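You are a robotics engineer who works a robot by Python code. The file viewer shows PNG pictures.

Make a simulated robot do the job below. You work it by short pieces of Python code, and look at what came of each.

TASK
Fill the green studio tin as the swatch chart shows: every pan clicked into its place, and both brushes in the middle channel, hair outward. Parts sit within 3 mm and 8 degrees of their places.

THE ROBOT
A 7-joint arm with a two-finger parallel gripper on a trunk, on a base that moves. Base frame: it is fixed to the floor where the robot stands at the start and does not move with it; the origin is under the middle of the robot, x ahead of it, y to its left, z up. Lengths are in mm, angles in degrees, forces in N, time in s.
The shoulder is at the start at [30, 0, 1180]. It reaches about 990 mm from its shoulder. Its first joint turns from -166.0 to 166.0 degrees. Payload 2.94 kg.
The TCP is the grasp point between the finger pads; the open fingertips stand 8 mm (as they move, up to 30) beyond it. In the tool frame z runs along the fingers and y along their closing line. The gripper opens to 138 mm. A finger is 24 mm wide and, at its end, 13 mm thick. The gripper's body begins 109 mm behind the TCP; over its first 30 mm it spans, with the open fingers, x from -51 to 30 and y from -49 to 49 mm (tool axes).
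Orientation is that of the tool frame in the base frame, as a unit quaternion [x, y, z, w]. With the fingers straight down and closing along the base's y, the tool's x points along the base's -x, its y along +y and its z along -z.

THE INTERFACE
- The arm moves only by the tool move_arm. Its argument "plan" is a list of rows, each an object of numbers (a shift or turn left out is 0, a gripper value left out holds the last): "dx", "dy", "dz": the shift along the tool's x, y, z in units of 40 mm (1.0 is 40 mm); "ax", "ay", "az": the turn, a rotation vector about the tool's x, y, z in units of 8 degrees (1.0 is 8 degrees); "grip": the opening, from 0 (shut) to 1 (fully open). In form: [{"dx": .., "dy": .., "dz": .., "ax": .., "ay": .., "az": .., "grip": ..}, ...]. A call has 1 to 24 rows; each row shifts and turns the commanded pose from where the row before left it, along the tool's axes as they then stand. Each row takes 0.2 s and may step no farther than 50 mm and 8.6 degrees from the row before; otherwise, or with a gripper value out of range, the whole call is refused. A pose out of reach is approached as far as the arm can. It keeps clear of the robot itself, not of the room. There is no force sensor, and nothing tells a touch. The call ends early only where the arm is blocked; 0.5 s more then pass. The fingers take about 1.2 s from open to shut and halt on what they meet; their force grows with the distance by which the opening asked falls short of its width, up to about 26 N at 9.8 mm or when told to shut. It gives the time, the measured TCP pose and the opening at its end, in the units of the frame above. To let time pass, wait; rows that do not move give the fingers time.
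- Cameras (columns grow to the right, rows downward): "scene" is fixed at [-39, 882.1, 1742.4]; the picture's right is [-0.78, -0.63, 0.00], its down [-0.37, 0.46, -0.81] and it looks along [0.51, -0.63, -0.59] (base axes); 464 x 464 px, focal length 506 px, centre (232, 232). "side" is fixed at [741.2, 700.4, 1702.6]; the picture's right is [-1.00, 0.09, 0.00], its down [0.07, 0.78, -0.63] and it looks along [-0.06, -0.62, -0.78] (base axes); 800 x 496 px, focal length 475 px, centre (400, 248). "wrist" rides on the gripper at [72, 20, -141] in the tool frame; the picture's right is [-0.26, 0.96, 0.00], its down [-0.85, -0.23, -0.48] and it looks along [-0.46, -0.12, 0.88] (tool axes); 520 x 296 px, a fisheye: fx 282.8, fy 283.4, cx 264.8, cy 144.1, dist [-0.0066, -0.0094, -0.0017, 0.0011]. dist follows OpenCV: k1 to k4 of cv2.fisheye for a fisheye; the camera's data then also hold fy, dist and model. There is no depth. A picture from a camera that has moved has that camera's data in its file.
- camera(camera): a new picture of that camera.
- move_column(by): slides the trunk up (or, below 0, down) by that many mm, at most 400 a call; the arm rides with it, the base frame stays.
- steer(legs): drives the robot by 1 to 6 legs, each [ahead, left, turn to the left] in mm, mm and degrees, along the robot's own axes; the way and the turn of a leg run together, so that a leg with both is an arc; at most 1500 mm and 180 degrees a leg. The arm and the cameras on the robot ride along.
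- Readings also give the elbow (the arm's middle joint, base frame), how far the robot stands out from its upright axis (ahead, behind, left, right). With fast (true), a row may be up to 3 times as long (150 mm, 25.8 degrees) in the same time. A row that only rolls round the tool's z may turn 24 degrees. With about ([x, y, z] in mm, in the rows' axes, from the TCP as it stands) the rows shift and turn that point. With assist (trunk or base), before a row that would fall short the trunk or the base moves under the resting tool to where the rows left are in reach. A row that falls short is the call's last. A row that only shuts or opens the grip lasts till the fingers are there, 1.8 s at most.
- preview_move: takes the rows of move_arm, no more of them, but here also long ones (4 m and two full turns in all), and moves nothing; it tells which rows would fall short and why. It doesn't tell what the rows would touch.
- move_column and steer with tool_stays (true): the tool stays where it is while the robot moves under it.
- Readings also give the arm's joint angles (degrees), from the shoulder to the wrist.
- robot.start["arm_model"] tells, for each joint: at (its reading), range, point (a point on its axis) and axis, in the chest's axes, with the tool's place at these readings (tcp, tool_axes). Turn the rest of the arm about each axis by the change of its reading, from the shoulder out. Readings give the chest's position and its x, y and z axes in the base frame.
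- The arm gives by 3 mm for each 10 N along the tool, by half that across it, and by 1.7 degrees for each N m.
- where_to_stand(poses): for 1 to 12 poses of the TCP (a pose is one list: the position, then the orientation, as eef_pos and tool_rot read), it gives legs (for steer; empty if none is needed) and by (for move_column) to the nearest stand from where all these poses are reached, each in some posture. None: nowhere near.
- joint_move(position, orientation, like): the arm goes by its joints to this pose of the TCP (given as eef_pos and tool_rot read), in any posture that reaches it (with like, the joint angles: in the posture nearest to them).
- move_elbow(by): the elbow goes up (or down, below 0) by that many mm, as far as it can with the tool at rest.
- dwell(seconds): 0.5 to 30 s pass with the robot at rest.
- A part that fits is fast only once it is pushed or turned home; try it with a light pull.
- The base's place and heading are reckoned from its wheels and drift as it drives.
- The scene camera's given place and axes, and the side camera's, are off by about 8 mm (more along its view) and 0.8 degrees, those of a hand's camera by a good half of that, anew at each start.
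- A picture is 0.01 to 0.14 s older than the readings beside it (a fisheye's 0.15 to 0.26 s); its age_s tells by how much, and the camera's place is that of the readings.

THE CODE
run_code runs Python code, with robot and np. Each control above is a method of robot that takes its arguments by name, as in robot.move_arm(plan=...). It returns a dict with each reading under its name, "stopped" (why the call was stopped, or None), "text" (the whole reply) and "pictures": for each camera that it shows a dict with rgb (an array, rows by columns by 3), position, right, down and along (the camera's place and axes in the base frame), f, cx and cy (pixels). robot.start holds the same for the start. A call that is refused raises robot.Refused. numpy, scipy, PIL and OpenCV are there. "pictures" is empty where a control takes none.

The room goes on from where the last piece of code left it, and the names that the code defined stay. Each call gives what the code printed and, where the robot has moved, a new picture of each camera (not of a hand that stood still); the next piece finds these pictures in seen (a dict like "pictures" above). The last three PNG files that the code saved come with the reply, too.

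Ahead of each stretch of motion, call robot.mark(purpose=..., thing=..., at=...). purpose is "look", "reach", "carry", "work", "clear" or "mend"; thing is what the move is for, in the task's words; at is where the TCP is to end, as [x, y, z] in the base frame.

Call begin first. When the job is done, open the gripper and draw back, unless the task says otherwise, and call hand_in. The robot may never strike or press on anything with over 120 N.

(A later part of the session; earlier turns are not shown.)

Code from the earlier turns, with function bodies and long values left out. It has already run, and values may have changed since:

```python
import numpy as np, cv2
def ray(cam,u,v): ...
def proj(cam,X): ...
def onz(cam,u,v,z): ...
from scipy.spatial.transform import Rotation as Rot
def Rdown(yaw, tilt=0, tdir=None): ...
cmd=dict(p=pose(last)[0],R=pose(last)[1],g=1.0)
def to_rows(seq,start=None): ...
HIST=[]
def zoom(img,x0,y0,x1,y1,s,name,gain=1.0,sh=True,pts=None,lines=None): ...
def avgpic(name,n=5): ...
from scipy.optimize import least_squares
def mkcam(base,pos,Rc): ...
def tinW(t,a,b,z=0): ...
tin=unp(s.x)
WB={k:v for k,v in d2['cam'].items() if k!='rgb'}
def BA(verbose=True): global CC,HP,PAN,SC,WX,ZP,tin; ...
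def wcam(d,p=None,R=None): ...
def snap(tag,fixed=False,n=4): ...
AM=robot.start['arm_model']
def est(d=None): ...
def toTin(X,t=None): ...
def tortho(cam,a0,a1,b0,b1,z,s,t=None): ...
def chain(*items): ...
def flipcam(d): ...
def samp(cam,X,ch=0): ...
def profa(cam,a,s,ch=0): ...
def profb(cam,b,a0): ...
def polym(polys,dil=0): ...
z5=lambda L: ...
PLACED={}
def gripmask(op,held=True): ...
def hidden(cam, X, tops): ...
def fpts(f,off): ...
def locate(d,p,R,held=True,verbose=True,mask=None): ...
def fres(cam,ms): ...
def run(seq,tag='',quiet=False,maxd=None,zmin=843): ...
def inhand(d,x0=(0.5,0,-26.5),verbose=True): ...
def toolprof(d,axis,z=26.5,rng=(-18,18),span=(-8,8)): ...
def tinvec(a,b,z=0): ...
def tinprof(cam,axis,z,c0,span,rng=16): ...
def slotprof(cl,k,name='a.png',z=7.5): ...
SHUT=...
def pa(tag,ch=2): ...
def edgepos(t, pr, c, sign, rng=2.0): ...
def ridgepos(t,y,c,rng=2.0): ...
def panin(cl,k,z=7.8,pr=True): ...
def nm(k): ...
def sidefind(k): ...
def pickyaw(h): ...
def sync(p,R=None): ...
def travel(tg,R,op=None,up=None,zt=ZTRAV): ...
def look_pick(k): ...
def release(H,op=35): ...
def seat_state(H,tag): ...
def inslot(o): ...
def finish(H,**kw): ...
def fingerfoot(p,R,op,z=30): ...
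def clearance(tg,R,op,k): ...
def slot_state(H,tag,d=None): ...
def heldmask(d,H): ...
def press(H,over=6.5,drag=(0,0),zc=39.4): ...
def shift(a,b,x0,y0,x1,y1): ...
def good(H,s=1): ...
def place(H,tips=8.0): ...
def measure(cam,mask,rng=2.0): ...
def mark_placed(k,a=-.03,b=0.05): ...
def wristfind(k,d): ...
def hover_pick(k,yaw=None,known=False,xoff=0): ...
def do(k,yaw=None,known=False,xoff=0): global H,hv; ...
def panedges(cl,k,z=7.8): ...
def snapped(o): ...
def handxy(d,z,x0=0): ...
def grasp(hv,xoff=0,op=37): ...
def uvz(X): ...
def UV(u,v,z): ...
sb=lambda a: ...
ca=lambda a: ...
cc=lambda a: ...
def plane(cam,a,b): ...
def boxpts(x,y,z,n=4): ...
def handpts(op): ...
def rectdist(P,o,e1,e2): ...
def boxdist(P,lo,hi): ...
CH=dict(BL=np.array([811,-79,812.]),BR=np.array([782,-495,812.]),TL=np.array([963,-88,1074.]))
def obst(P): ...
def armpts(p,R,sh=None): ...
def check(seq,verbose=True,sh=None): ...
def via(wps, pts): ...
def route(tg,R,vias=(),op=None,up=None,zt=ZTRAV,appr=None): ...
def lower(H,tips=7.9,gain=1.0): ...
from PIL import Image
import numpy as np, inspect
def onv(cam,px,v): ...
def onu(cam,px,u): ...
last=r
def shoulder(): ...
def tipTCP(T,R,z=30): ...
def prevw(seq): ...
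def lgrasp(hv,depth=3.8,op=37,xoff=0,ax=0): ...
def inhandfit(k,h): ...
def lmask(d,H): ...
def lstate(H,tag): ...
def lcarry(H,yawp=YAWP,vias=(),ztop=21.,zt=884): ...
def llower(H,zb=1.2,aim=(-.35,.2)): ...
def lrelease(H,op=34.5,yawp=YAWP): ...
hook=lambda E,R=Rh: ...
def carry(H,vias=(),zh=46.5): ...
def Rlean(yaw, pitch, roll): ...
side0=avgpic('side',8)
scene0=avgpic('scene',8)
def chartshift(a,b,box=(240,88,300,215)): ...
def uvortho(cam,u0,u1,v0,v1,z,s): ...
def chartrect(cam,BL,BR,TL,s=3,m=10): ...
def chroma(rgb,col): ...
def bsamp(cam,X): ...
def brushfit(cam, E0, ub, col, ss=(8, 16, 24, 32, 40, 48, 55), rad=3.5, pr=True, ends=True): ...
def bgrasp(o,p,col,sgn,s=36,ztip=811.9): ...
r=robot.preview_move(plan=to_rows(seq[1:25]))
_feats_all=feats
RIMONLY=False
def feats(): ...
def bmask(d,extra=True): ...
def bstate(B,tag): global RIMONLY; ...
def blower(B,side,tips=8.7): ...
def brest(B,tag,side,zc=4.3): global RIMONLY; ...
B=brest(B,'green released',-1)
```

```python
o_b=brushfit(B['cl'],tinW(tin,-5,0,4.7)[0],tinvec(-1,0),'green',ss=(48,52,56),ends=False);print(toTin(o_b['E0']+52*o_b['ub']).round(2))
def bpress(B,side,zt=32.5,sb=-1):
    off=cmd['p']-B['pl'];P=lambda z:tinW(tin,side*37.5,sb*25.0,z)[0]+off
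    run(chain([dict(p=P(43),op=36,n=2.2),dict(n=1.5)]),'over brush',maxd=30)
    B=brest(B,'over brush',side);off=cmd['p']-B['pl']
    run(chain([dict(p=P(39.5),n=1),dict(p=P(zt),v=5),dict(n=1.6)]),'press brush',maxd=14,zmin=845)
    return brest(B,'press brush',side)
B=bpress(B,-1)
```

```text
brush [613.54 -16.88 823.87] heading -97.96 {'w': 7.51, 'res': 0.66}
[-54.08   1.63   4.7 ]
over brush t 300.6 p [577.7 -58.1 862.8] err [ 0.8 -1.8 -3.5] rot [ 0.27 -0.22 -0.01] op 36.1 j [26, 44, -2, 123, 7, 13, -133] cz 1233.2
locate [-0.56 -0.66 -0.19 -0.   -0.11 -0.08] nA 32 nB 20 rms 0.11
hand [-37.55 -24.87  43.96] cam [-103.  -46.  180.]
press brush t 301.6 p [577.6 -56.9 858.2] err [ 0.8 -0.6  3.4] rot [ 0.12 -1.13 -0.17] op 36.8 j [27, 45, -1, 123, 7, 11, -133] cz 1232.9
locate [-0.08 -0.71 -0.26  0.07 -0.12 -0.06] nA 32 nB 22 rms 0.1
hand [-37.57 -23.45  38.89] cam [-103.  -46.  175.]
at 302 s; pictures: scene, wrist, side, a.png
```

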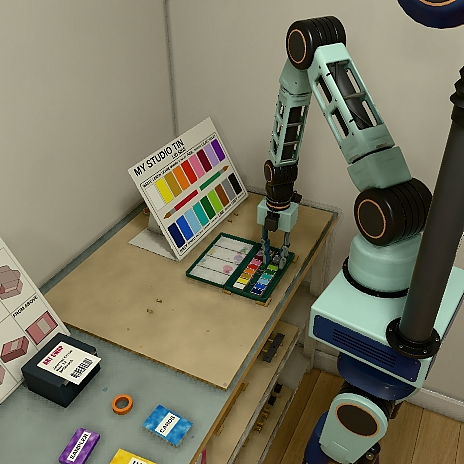

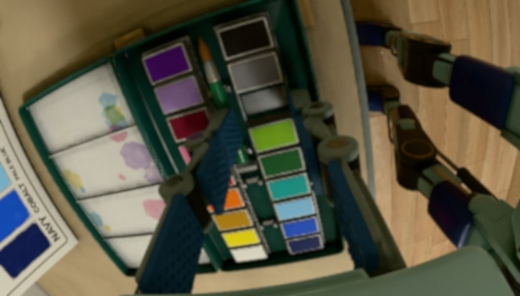

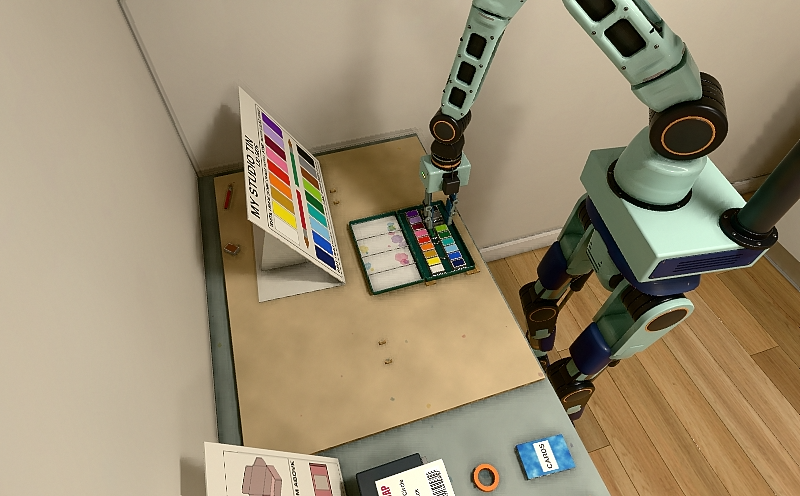

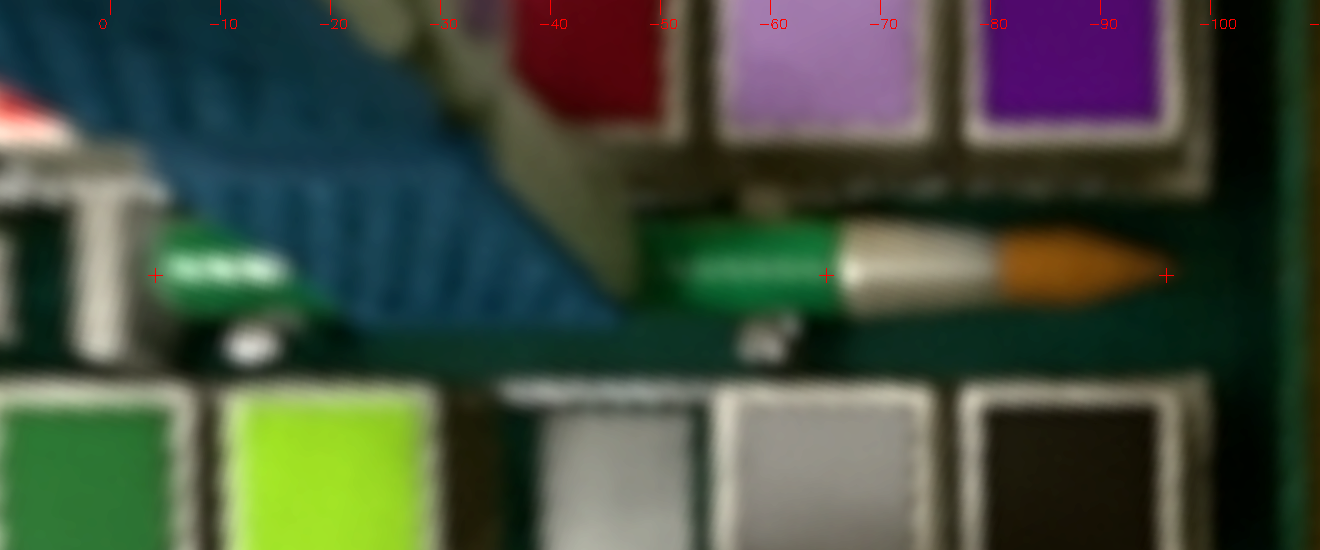

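```python
S=avgpic('side',8);C_=avgpic('scene',8);SC['rgb']=S['rgb'];CC['rgb']=C_['rgb']
for q in [(321,370.4),(360,384.4)]: print('baseboard foot (scene)',uvz(onz(CC,*q,0)).round())
for q in [(470+70/3.4,180+275/3.4),(470+380/3.4,180+193/3.4)]: print('baseboard foot (side)',uvz(onz(SC,*q,0)).round())
def vline(cam,qs):
    out=[]
    for q in qs:
        o,d_=ray(cam,*q);o=uvz(o);d_=uvz(d_);out.append((o[:2],d_[:2]/np.linalg.norm(d_[:2])))
    return out
for (o1_,d1_),(o2_,d2_) in zip(vline(SC,[(121,3),(160,92),(196,170)]),vline(CC,[(166.5,5),(171,70),(175.5,130)])):
    t_=np.linalg.solve(np.stack([d1_,-d2_],1),o2_-o1_);print('room corner',(o1_+d1_*t_[0]).round())
def chartlines(cam,C): 
    P=[C['BL'],C['BR'],C['BR']+C['TL']-C['BL'],C['TL'],C['BL']];return [proj(cam,[UV(*x) for x in P])]
a=zoom(S['rgb'],110,0,380,320,3,None,1.3,lines=chartlines(SC,CH)+[proj(SC,[UV(1112,-565,z) for z in(803,1400)]),proj(SC,[UV(u,-565,803) for u in(1112,470)])])
b=zoom(C_['rgb'],110,0,350,280,960/280,None,1.3,lines=chartlines(CC,CH)+[proj(CC,[UV(1112,-565,z) for z in(803,1400)]),proj(CC,[UV(u,-565,803) for u in(1112,470)])])
Image.fromarray(np.hstack([a,b[:960]])).save('a.png')
```

```text
baseboard foot (scene) [ 456. -552.    0.]
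baseboard foot (scene) [ 288. -555.    0.]
baseboard foot (side) [ 101. -559.    0.]
baseboard foot (side) [-363. -561.    0.]
room corner [1113. -573.]
room corner [1115. -572.]
room corner [1111. -565.]
at 302 s; pictures: a.png
```

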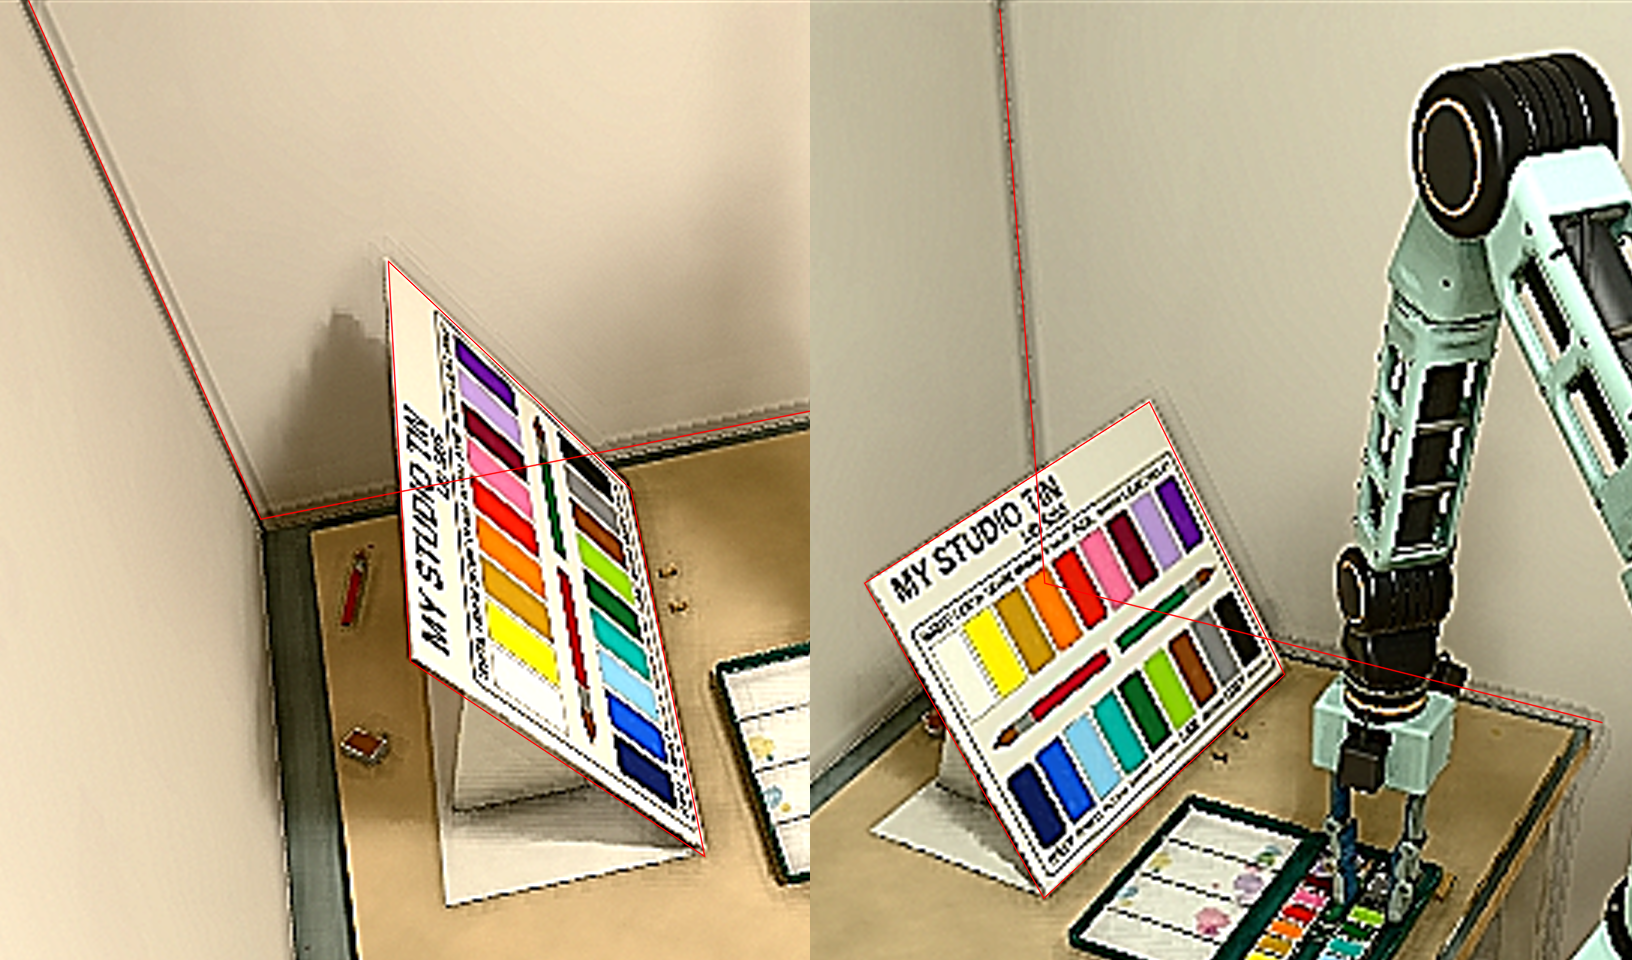

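```python
CH0={k:v.copy() for k,v in CH.items()}
CC0=(CH0['BL']+CH0['BR'])/2+[90,-6,0]
def chpose(x):
    Rz=Rot.from_euler('z',x[2],degrees=True);return {k:CC0+Rz.apply(v-CC0)+[x[0],x[1],0] for k,v in CH0.items()}
def chframe(C):
    BL,BR,TL=[UV(*C[k]) for k in('BL','BR','TL')];e1=(BR-BL)/np.linalg.norm(BR-BL);e2=TL-BL;e2-=e1*(e2@e1);e2/=np.linalg.norm(e2);return BL,e1,e2,np.cross(e2,e1)
def chsample(cam,x,sig):
    BL,e1,e2,n=chframe(chpose(x));X,Y=np.meshgrid(np.arange(8,410,4.),np.arange(8,296,4.))
    c=dict(cam);c['rgb']=cv2.GaussianBlur(cam['rgb'].astype(np.float32),(0,0),sig);return bsamp(c,BL+X[...,None]*e1+Y[...,None]*e2)
def nrm(I): return (I-I.mean(-1,keepdims=True))/(I.mean(-1,keepdims=True)+30)
def chartfit(x0,S=None,C=None,pr=True):
    S=S or avgpic('side',4);C=C or avgpic('scene',4);cams=[dict(SC,rgb=S['rgb']),dict(CC,rgb=C['rgb'])];refs=[dict(SC,rgb=side0['rgb']),dict(CC,rgb=scene0['rgb'])];x=np.array(x0,float)
    for sig in(3,1.5,1):
        T=[nrm(chsample(c,[0,0,0],sig)) for c in refs]
        s=least_squares(lambda y:np.concatenate([(nrm(chsample(c,x+(y-1)*[3,3,1],sig))-t).ravel() for c,t in zip(cams,T)]),np.ones(3),loss='cauchy',f_scale=.12,diff_step=.1,max_nfev=15);x=x+(s.x-1)*[3,3,1]
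    C1=chpose(x);a=zoom(S['rgb'],130,40,420,460,2.2,None,1.3,lines=chartlines(SC,C1));b=zoom(C['rgb'],20,90,300,330,924/240,None,1.3,lines=chartlines(CC,C1))
    Image.fromarray(np.hstack([a[:920],b[:920]])).save('c.png')
    if pr: print('chart du,dv,dyaw',x.round(1),'cost',round(s.cost),{k:v.round().tolist() for k,v in C1.items()})
    return x
xch=chartfit([0,0,0]);CH=chpose(xch);BL,e1,e2,nn=chframe(CH);print(uvz(nn).round(2))
hdn=np.degrees(np.arctan2(nn[1],nn[0]));tl=np.degrees(np.arccos(-nn[2]));print(hdn,tl)
Rpush=Rdown(hdn-90,tl,hdn)*Rot.from_euler('y',-12,degrees=True);print(uvz(Rpush.apply([0,0,1])).round(2),uvz(Rpush.apply([1,0,0])).round(2))
p,R,al=est();sync(p,R)
PRE=BL+e1*(417+26)+e2*174-Rpush.apply([0,0,85]);print(uvz(PRE).round())
tg=PRE+UV(2,293+35,0)
w=[dict(p=p+[0,0,22],v=14),dict(p=p+UV(5,0,55),R=Rdown(70,6,8),v=30,w=8.5),dict(p=p+(tg-p)*[.45,.45,.7],R=Rdown(0,28,8),w=8.5),dict(p=tg,R=Rpush,op=120,w=8.5)]
seq=chain(w);print(len(seq));check(seq,sh=shoulder())
rows=to_rows(seq[1::2]+([seq[-1]] if len(seq)%2 else []));print(robot.preview_move(plan=rows)['text'])
```

```text
chart du,dv,dyaw [ 0.6 -4.9  0.4] cost 3 {'BL': [810.0, -84.0, 812.0], 'BR': [784.0, -501.0, 812.0], 'TL': [962.0, -92.0, 1074.0]}
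[ 0.86 -0.05 -0.5 ]
8.660898540049276 59.83754494249092
[ 0.83 -0.26 -0.49] [ 0.24  0.97 -0.1 ]
[ 799. -510. 1004.]
25
clearances {'backwall': 244, 'rightwall': 293, 'poster': 438, 'box': 422, 'chart': 67} wrist reach 394
every row is in reach
at 302 s; pictures: scene, wrist, side, c.png
```

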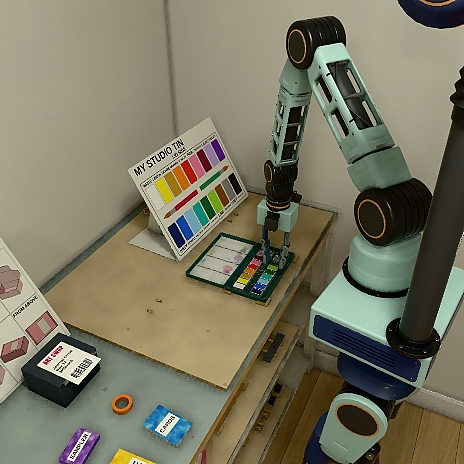

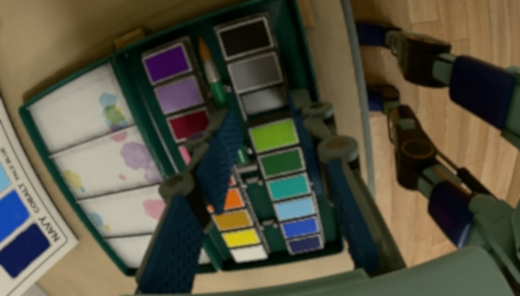

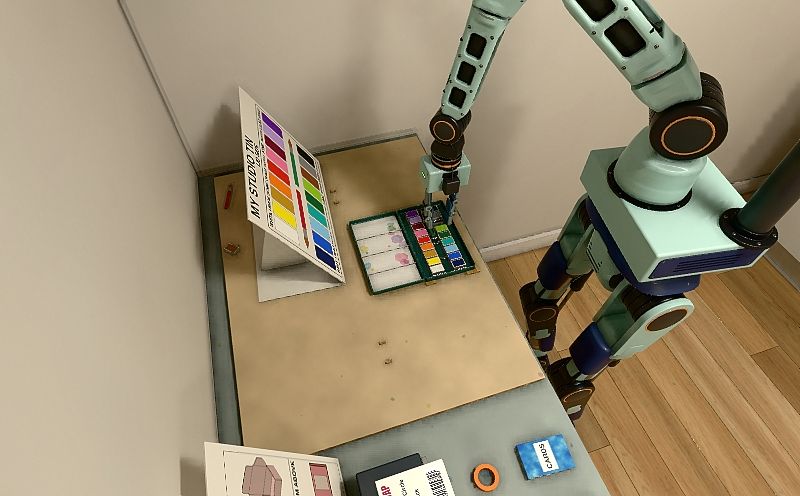

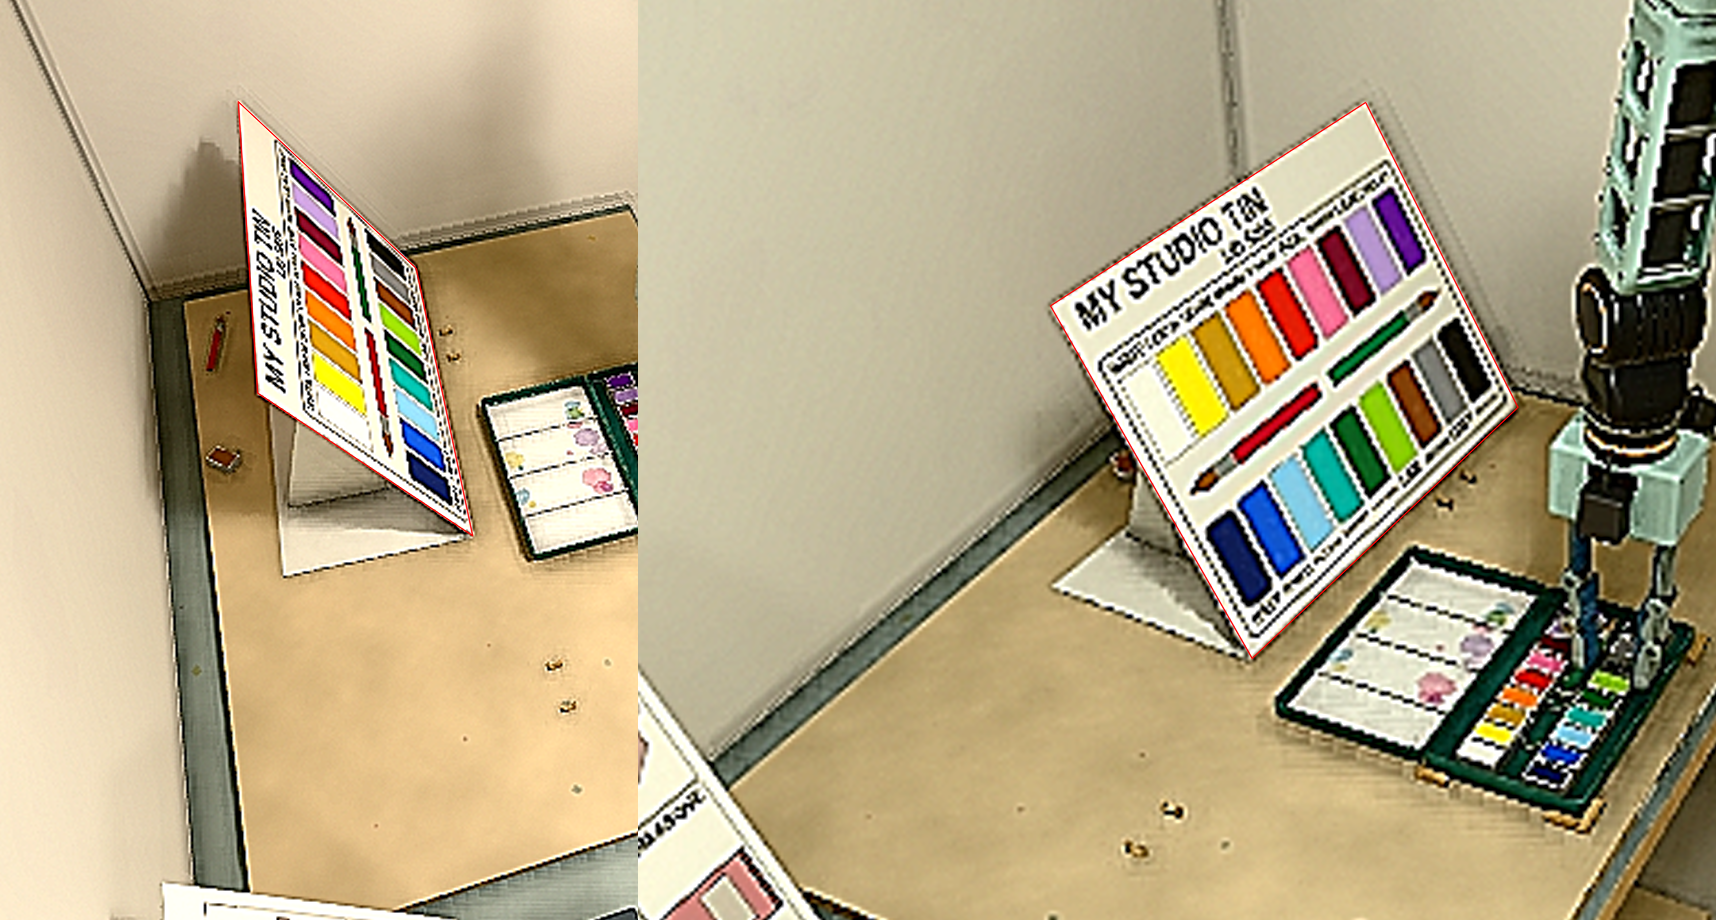

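```python
robot.mark(purpose='clear',thing='green brush',at=(p+[0,0,22]).tolist())
run(seq[:2],'off green brush',maxd=60,quiet=True)
robot.mark(purpose='reach',thing='swatch chart',at=(BL+e1*(417+16)+e2*174).tolist())
run(seq[2:],'facing chart',maxd=500)
print('elbow',uvz(last['elbow']).round(),last['stands out'])
A=np.array(last['chest axes']);dl=UV(205,-238,0)-np.array(last['chest position'])*[1,1,0];leg=[float(dl@A[0]),float(dl@A[1]),0.];print(leg)
assert uvz(last['elbow'])[1]-293>-450
t0=last['clock'];r=robot.steer(legs=[leg]);last=r;print(r['text']);print('chest uv',uvz(r['chest position']).round(1))
p,R,al=est();sync(p,R);print(uvz(p).round(1))
```

```text
facing chart t 307.6 p [823.   -9.4 994.9] err [ 1.4 -0.9 -9.3] rot [ 0.07  1.31 -0.18] op 120.4 j [80, 101, 79, 125, 19, -60, -24] cz 1233.1
elbow [ 284. -302. 1155.] [674.0, 283.0, 283.0, 411.0]
[37.35062232527409, -286.54083215143277, 0.0]
Traceback (most recent call last):
  File "code137", line 8, in <module>
    assert uvz(last['elbow'])[1]-293>-450
           ^^^^^^^^^^^^^^^^^^^^^^^^^^^^^^
AssertionError
at 308 s; pictures: scene, wrist, side
```

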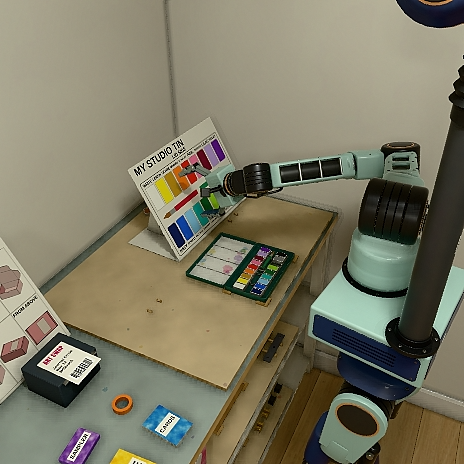

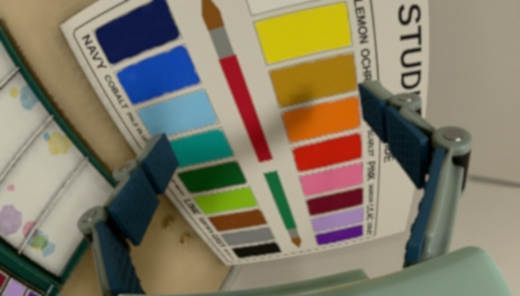

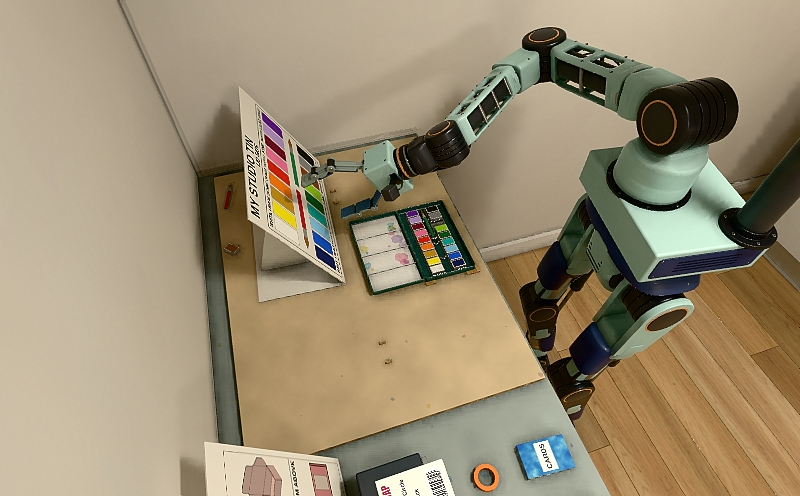

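```python
def fkj(j,chest,axes):
    T=np.eye(4);P=[];Ax=[];A=np.array(axes).T
    for i in range(7):
        a=np.array(AM['axis'][i]);a=a/np.linalg.norm(a);p=np.array(AM['point'][i]);P.append(A@(T[:3,:3]@p+T[:3,3])+chest);Ax.append(A@T[:3,:3]@a)
        R=Rot.from_rotvec(a*np.radians(j[i]-AM['at'][i])).as_matrix();M=np.eye(4);M[:3,:3]=R;M[:3,3]=p-R@p;T=T@M
    return A@(T[:3,:3]@AM['tcp']+T[:3,3])+chest,Rot.from_matrix(A@T[:3,:3]@np.array(AM['tool_axes']).T),np.array(P),np.array(Ax)
def simik(j,seq,chest=None,axes=None,W=np.ones(7),sub=3):
    chest=np.array(last['chest position']) if chest is None else chest;axes=last['chest axes'] if axes is None else axes;j=np.array(j,float);out=[]
    for q,Q,g_ in seq:
        for it in range(sub+3):
            p,R,P,Ax=fkj(j,chest,axes);e=np.r_[(q-p)/300,(Q*R.inv()).as_rotvec()]/max(1,sub-it)
            J=np.vstack([np.cross(Ax,p-P).T/300,Ax.T])*W;j=j+np.degrees(W*(J.T@np.linalg.solve(J@J.T+1e-4*np.eye(6),e)))
        out.append((j.copy(),fkj(j,chest,axes)[2]))
    return out
h0=[h_ for h_ in HIST if h_[0]=='off green brush'][-1]
o_=simik(h0[6],seq[2:]);print('model',o_[-1][0].round(),uvz(o_[-1][1][3]).round(),'real',last['joint angles'])
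r=robot.preview_move(plan=[dict(dz=-.1)]);print({k:v for k,v in r.items() if k not in('pictures',)})
p,R,al=est();sync(p,R)
FACE=BL+e1*(417+26)+e2*174-Rpush.apply([0,0,50])
seq=chain([dict(p=PRE+UV(0,25,0),R=Rpush,v=44),dict(p=FACE,v=22),dict(n=2)]);check(seq,sh=shoulder());prevw(seq)
for j_,P_ in simik(last['joint angles'],seq): print(j_.round(),uvz(P_[3]).round())
```

```text
model [ 81. 104.  81. 126.  18. -61. -26.] [ 279. -301. 1143.] real [79.8, 101.3, 79.4, 124.7, 19.4, -60.0, -24.2]
{'stopped': None, 'text': 'every row is in reach', 'every row is in reach': ''}
clearances {'backwall': 217, 'rightwall': 22, 'poster': 467, 'box': 457, 'chart': 20} wrist reach 625
12 rows: every row is in reach
[ 83. 100.  79. 121.  22. -54. -27.] [ 265. -307. 1166.]
[ 86.  98.  79. 117.  25. -47. -30.] [ 249. -310. 1178.]
[ 87.  96.  79. 113.  28. -40. -33.] [ 239. -312. 1190.]
[ 88.  93.  78. 107.  33. -34. -36.] [ 234. -314. 1205.]
[ 88.  90.  76. 101.  37. -27. -39.] [ 234. -315. 1222.]
[ 87.  87.  72.  94.  44. -19. -42.] [ 241. -315. 1243.]
[ 84.  82.  66.  87.  51. -10. -45.] [ 258. -312. 1268.]
[ 79.  78.  58.  80.  58.  -2. -44.] [ 285. -307. 1288.]
[ 74.  77.  52.  74.  61.   3. -42.] [ 314. -301. 1295.]
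[ 70.  76.  47.  70.  61.   7. -39.] [ 334. -296. 1296.]
[ 69.  76.  46.  69.  61.   7. -38.] [ 339. -295. 1296.]
[ 69.  76.  46.  69.  61.   7. -38.] [ 339. -295. 1296.]
at 308 s; pictures: scene, wrist, side
```

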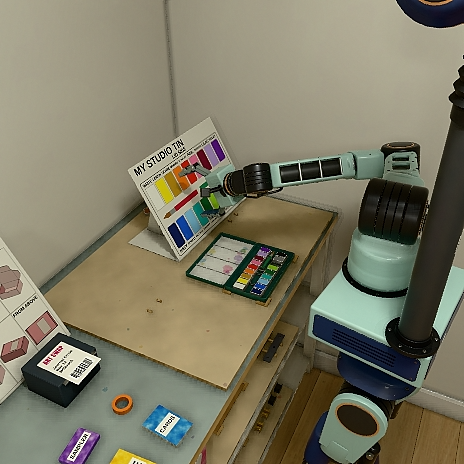

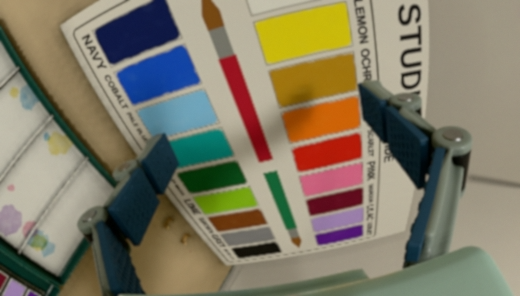

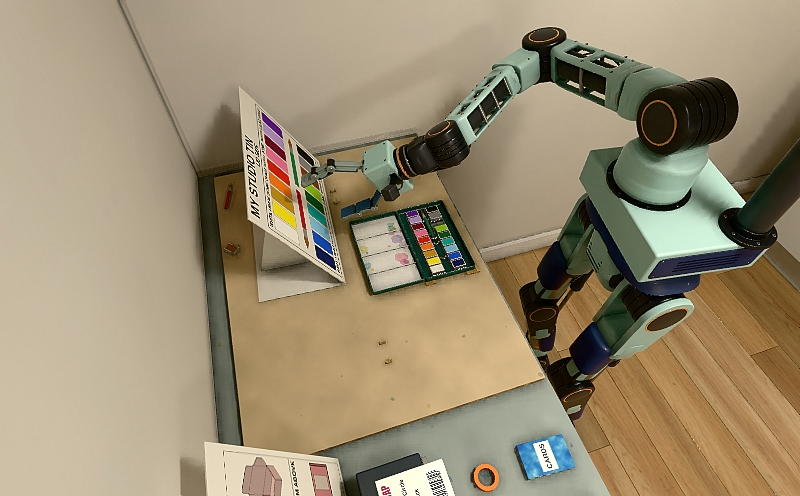

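```python
def acheck(seq,j0=None,chest=None,axes=None,verbose=True):
    o_=simik(last['joint angles'] if j0 is None else j0,seq,chest,axes);best={};J=np.array([x[0] for x in o_])
    for (j_,P_),(q,Q,g_) in zip(o_,seq):
        up=np.array([P_[1]+(P_[3]-P_[1])*t for t in np.linspace(.2,1,6)]);fa=np.array([P_[4]+(P_[5]-P_[4])*t for t in np.linspace(0,1,10)]);hp=q+Q.apply(handpts(g_*138))
        for pts,rad in((up,70),(fa,52),(hp,0)):
            o=obst(pts);o['board']=pts[:,2].min()-811 if rad else 999
            for k_,v_ in o.items(): best[k_]=min(best.get(k_,1e9),v_-rad)
    if verbose: print('clear',{k_:round(float(v_)) for k_,v_ in best.items()},'end j',J[-1].round().tolist(),'elbow',uvz(o_[-1][1][3]).round().tolist(),'min j4',J[:,3].min().round(),'max step',np.abs(np.diff(J,axis=0)).max().round() if len(J)>1 else 0)
    return min(best.values()),J[-1]
c_,_=acheck(seq);assert c_>15
run(seq,'at chart edge',maxd=400)
d=snap('at chart edge',n=6);p,R,al=est(d);cw=wcam(d,p,R)
L_=[proj(cw,[BL+e1*417+e2*y for y in np.linspace(0,303,20)])]
zoom(d['cam']['rgb'],0,0,520,296,3,'a.png',1.3,lines=L_)
```

```text
clear {'backwall': 217, 'rightwall': 22, 'poster': 467, 'box': 457, 'chart': 20, 'board': 258} end j [69.0, 76.0, 46.0, 69.0, 61.0, 7.0, -38.0] elbow [339.0, -295.0, 1296.0] min j4 69.0 max step 9.0
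at chart edge t 310.0 p [ 919.9 -330.9  988.3] err [0.6 1.4 1.3] rot [ 0.18 -0.06  0.15] op 120.4 j [70, 77, 47, 68, 57, 7, -35] cz 1236.5
at 310 s; pictures: scene, wrist, side, a.png
```

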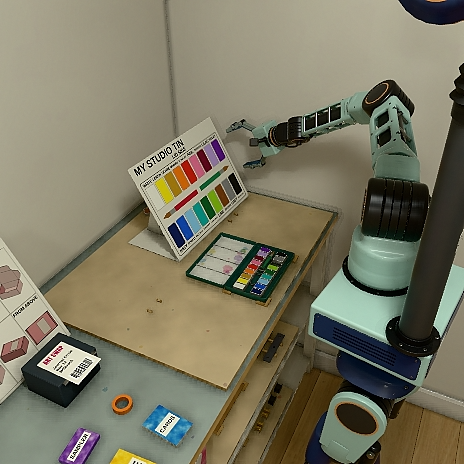

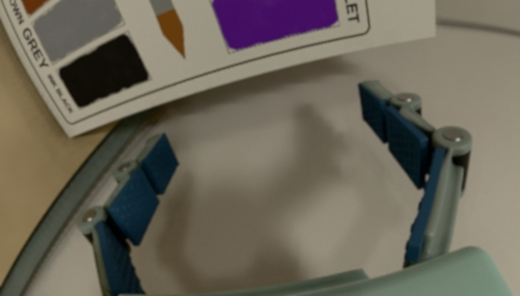

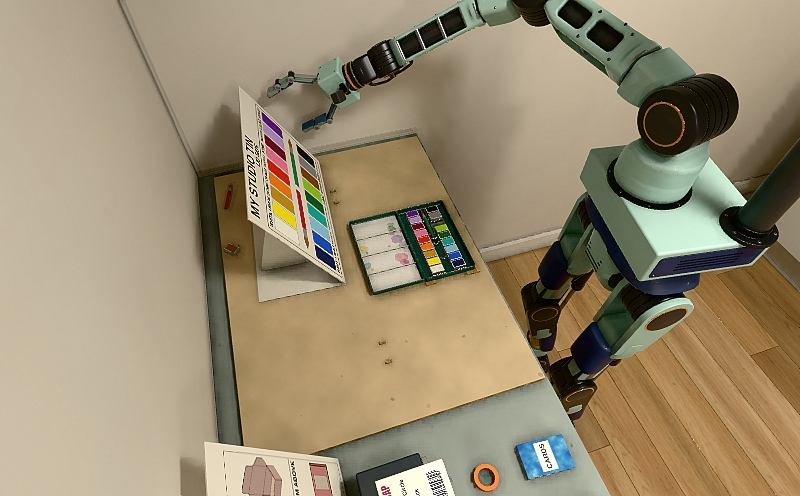

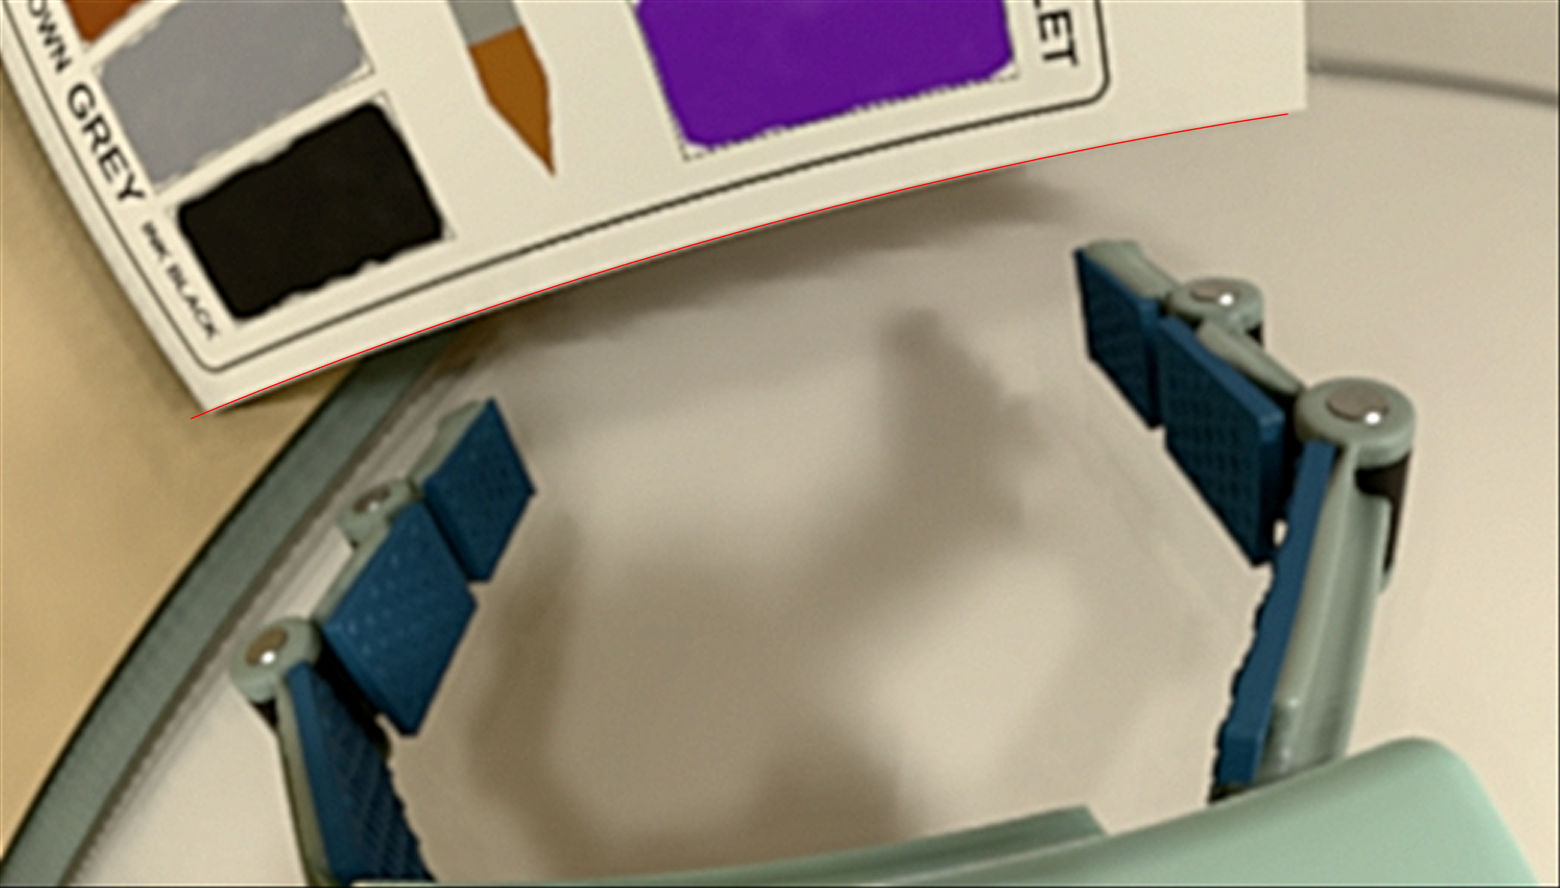

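```python
sync(p,R);BL0,e10,e20,n0=BL.copy(),e1.copy(),e2.copy(),nn.copy()
PP=lambda s,dep=2:BL0+e10*(417+12.3-s)+e20*178+n0*dep
seq=chain([dict(p=PP(-8,-22),R=Rpush,v=20),dict(p=PP(-8),v=14)],[dict(p=PP(4),v=6),dict(p=PP(70),v=14),dict(p=PP(80),v=8),dict(n=1.6)])
c_,_=acheck(seq[:3]);acheck(seq);prevw(seq);assert c_>3
robot.mark(purpose='work',thing='swatch chart',at=PP(300).tolist())
run(seq,'slide chart',maxd=130)
xch=chartfit([5,75,.4])
```

```text
clear {'backwall': 181, 'rightwall': 15, 'poster': 706, 'box': 618, 'chart': 9, 'board': 241} end j [61.0, 80.0, 39.0, 57.0, 57.0, 11.0, -28.0] elbow [386.0, -280.0, 1275.0] min j4 57.0 max step 4.0
clear {'backwall': 166, 'rightwall': 14, 'poster': 618, 'box': 615, 'chart': 2, 'board': 236} end j [72.0, 90.0, 68.0, 76.0, 45.0, -13.0, -41.0] elbow [332.0, -302.0, 1225.0] min j4 54.0 max step 6.0
14 rows: every row is in reach
slide chart t 313.1 p [ 952.8 -245.1  964.3] err [ 0.6 -2.1 -0.6] rot [-0.31 -0.3  -0.3 ] op 120.0 j [72, 86, 67, 77, 48, -13, -40] cz 1205.4
chart du,dv,dyaw [ 9.  71.9  0.3] cost 4 {'BL': [819.0, -8.0, 812.0], 'BR': [792.0, -424.0, 812.0], 'TL': [971.0, -16.0, 1074.0]}
at 313 s; pictures: scene, wrist, side, c.png
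```

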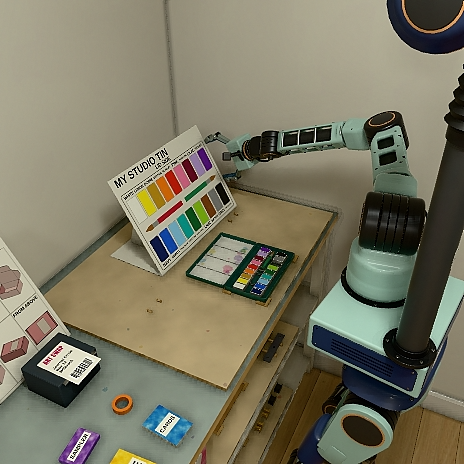

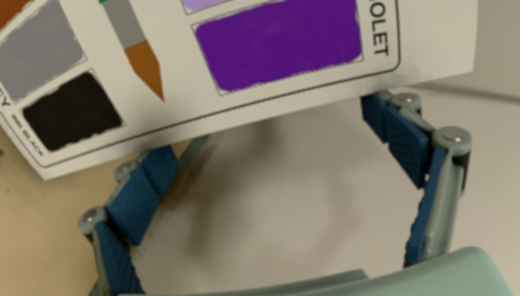

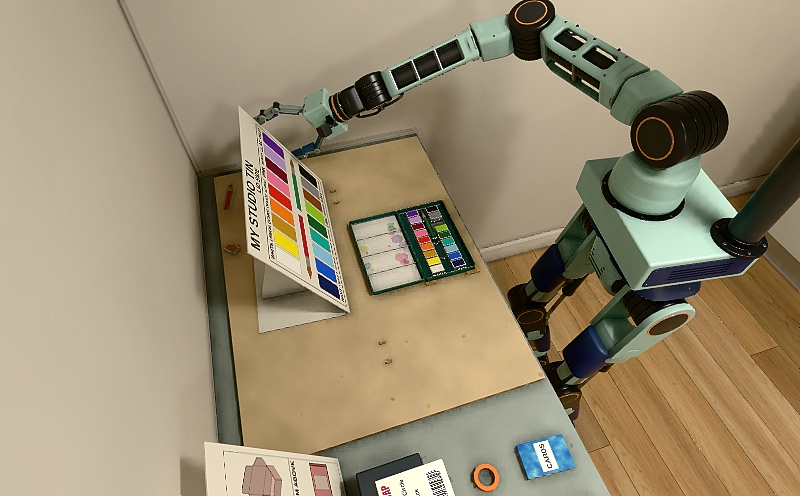

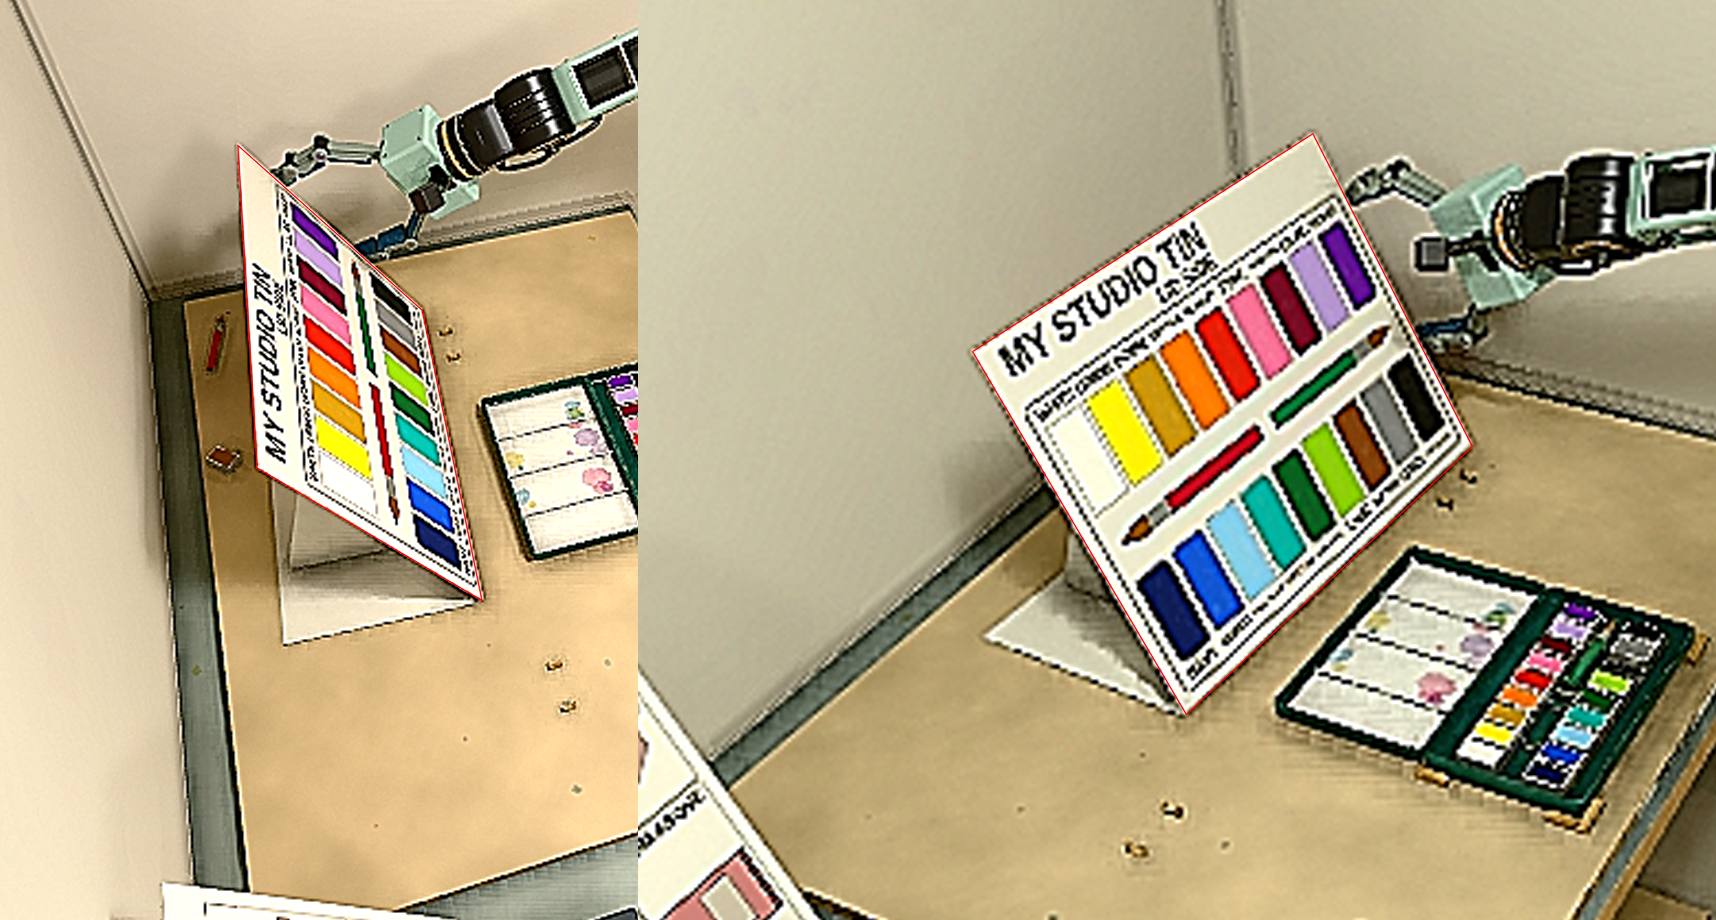

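```python
tc_=mkcam(WB,*WX)
for q,y_ in(((1076/3,252/3),60),((494/3,400/3),-60)):
    zs=np.arange(0,30,.1);P_=np.array([[12,y_,z] for z in zs]);e=np.linalg.norm(proj(tc_,P_)-q,axis=1);print('tip z',zs[e.argmin()].round(1),e.min().round(1))
d=snap('sliding',n=6);p,R,al=est(d);cw=wcam(d,p,R)
CH=chpose(xch);BL,e1,e2,nn=chframe(CH)
for y_ in(-66,66): X=p+R.apply([12,y_,17])-BL;print('tip in chart frame',np.round([X@e1,X@e2,X@nn],1))
# sheet corners seen by the wrist camera
for q in((46,181),(473,72)):
    o,dv_=ray(cw,*q);A_=np.stack([dv_,-e2,-nn],1);s_=np.linalg.solve(A_,BL+e1*417-o);print('corner slope,depth',s_[1:].round(1))
zoom(d['cam']['rgb'],0,30,520,230,3,'a.png',1.3,lines=[proj(cw,[BL+e1*417+e2*y for y in np.linspace(0,303,20)])])
```

```text
tip z 12.9 0.5
tip z 14.8 1.0
tip in chart frame [421.1 110.3  18.8]
tip in chart frame [420.6 242.3  18.3]
corner slope,depth [13.3 -3.7]
corner slope,depth [306.4  -2. ]
at 313 s; pictures: a.png
```

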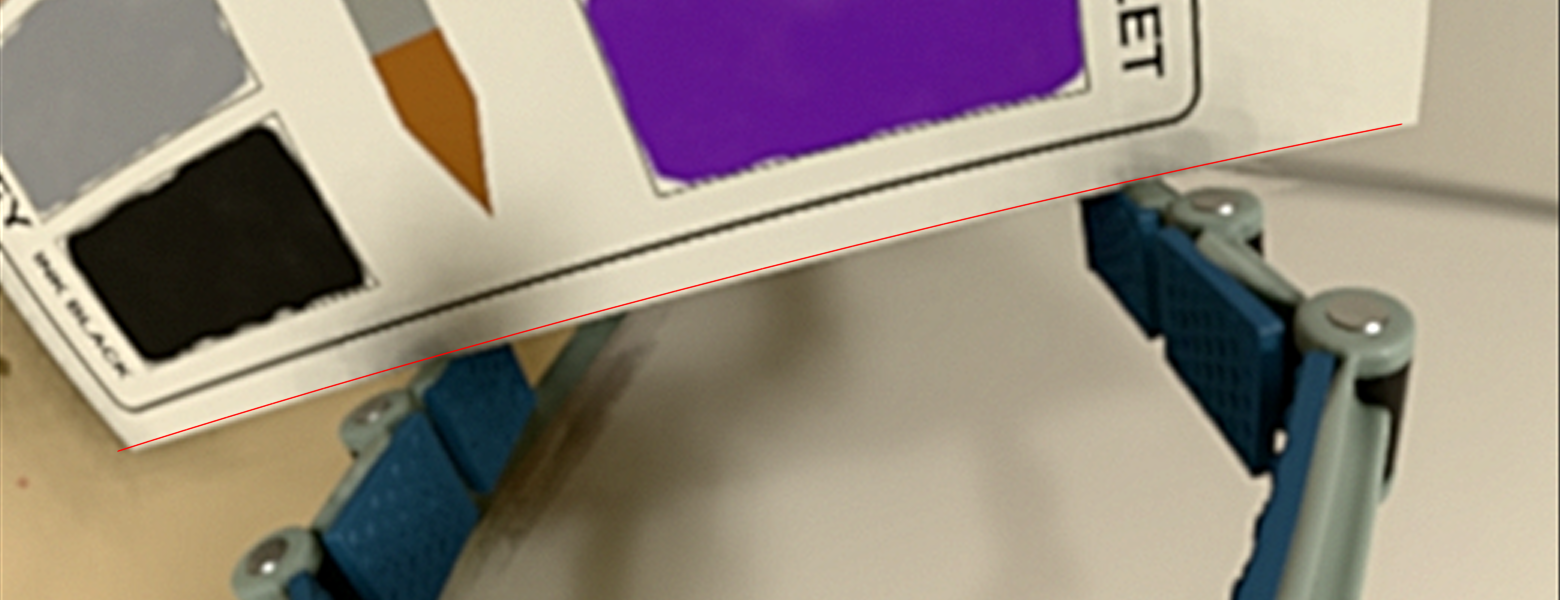

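```python
Rp2=Rdown(hdn-90,tl,hdn)*Rot.from_euler('y',-4,degrees=True)
c_now=cmd['p']+cmd['R'].apply([12,0,0]);PQ=lambda s,R_:c_now-e10*s-R_.apply([12,0,0])
seq=chain([dict(p=PQ(12,Rpush),v=10),dict(p=PQ(110,Rp2),R=Rp2,v=20),dict(p=PQ(212,Rp2),v=20),dict(p=PQ(226,Rp2),v=9),dict(n=1.6)])
CH=None;c_,j_=acheck(seq);prevw(seq);assert c_>40
run(seq,'slide chart',maxd=240)
xch=chartfit([25,297,.3]);CH=chpose(xch);BL,e1,e2,nn=chframe(CH);print(uvz(last['elbow']).round())
```

```text
clear {'backwall': 151, 'rightwall': 113, 'poster': 427, 'box': 452, 'board': 236} end j [71.0, 96.0, 79.0, 104.0, 30.0, -38.0, -29.0] elbow [337.0, -299.0, 1161.0] min j4 80.0 max step 4.0
15 rows: every row is in reach
slide chart t 316.5 p [920.7 -21.9 961.6] err [ 1.  -2.3 -2.5] rot [-0.08 -0.01  0.05] op 120.7 j [72, 98, 79, 103, 29, -38, -30] cz 1217.5
chart du,dv,dyaw [ 26.  298.3   0.3] cost 17 {'BL': [836.0, 219.0, 812.0], 'BR': [809.0, -197.0, 812.0], 'TL': [988.0, 211.0, 1074.0]}
[ 337. -296. 1157.]
at 316 s; pictures: scene, wrist, side, c.png
```

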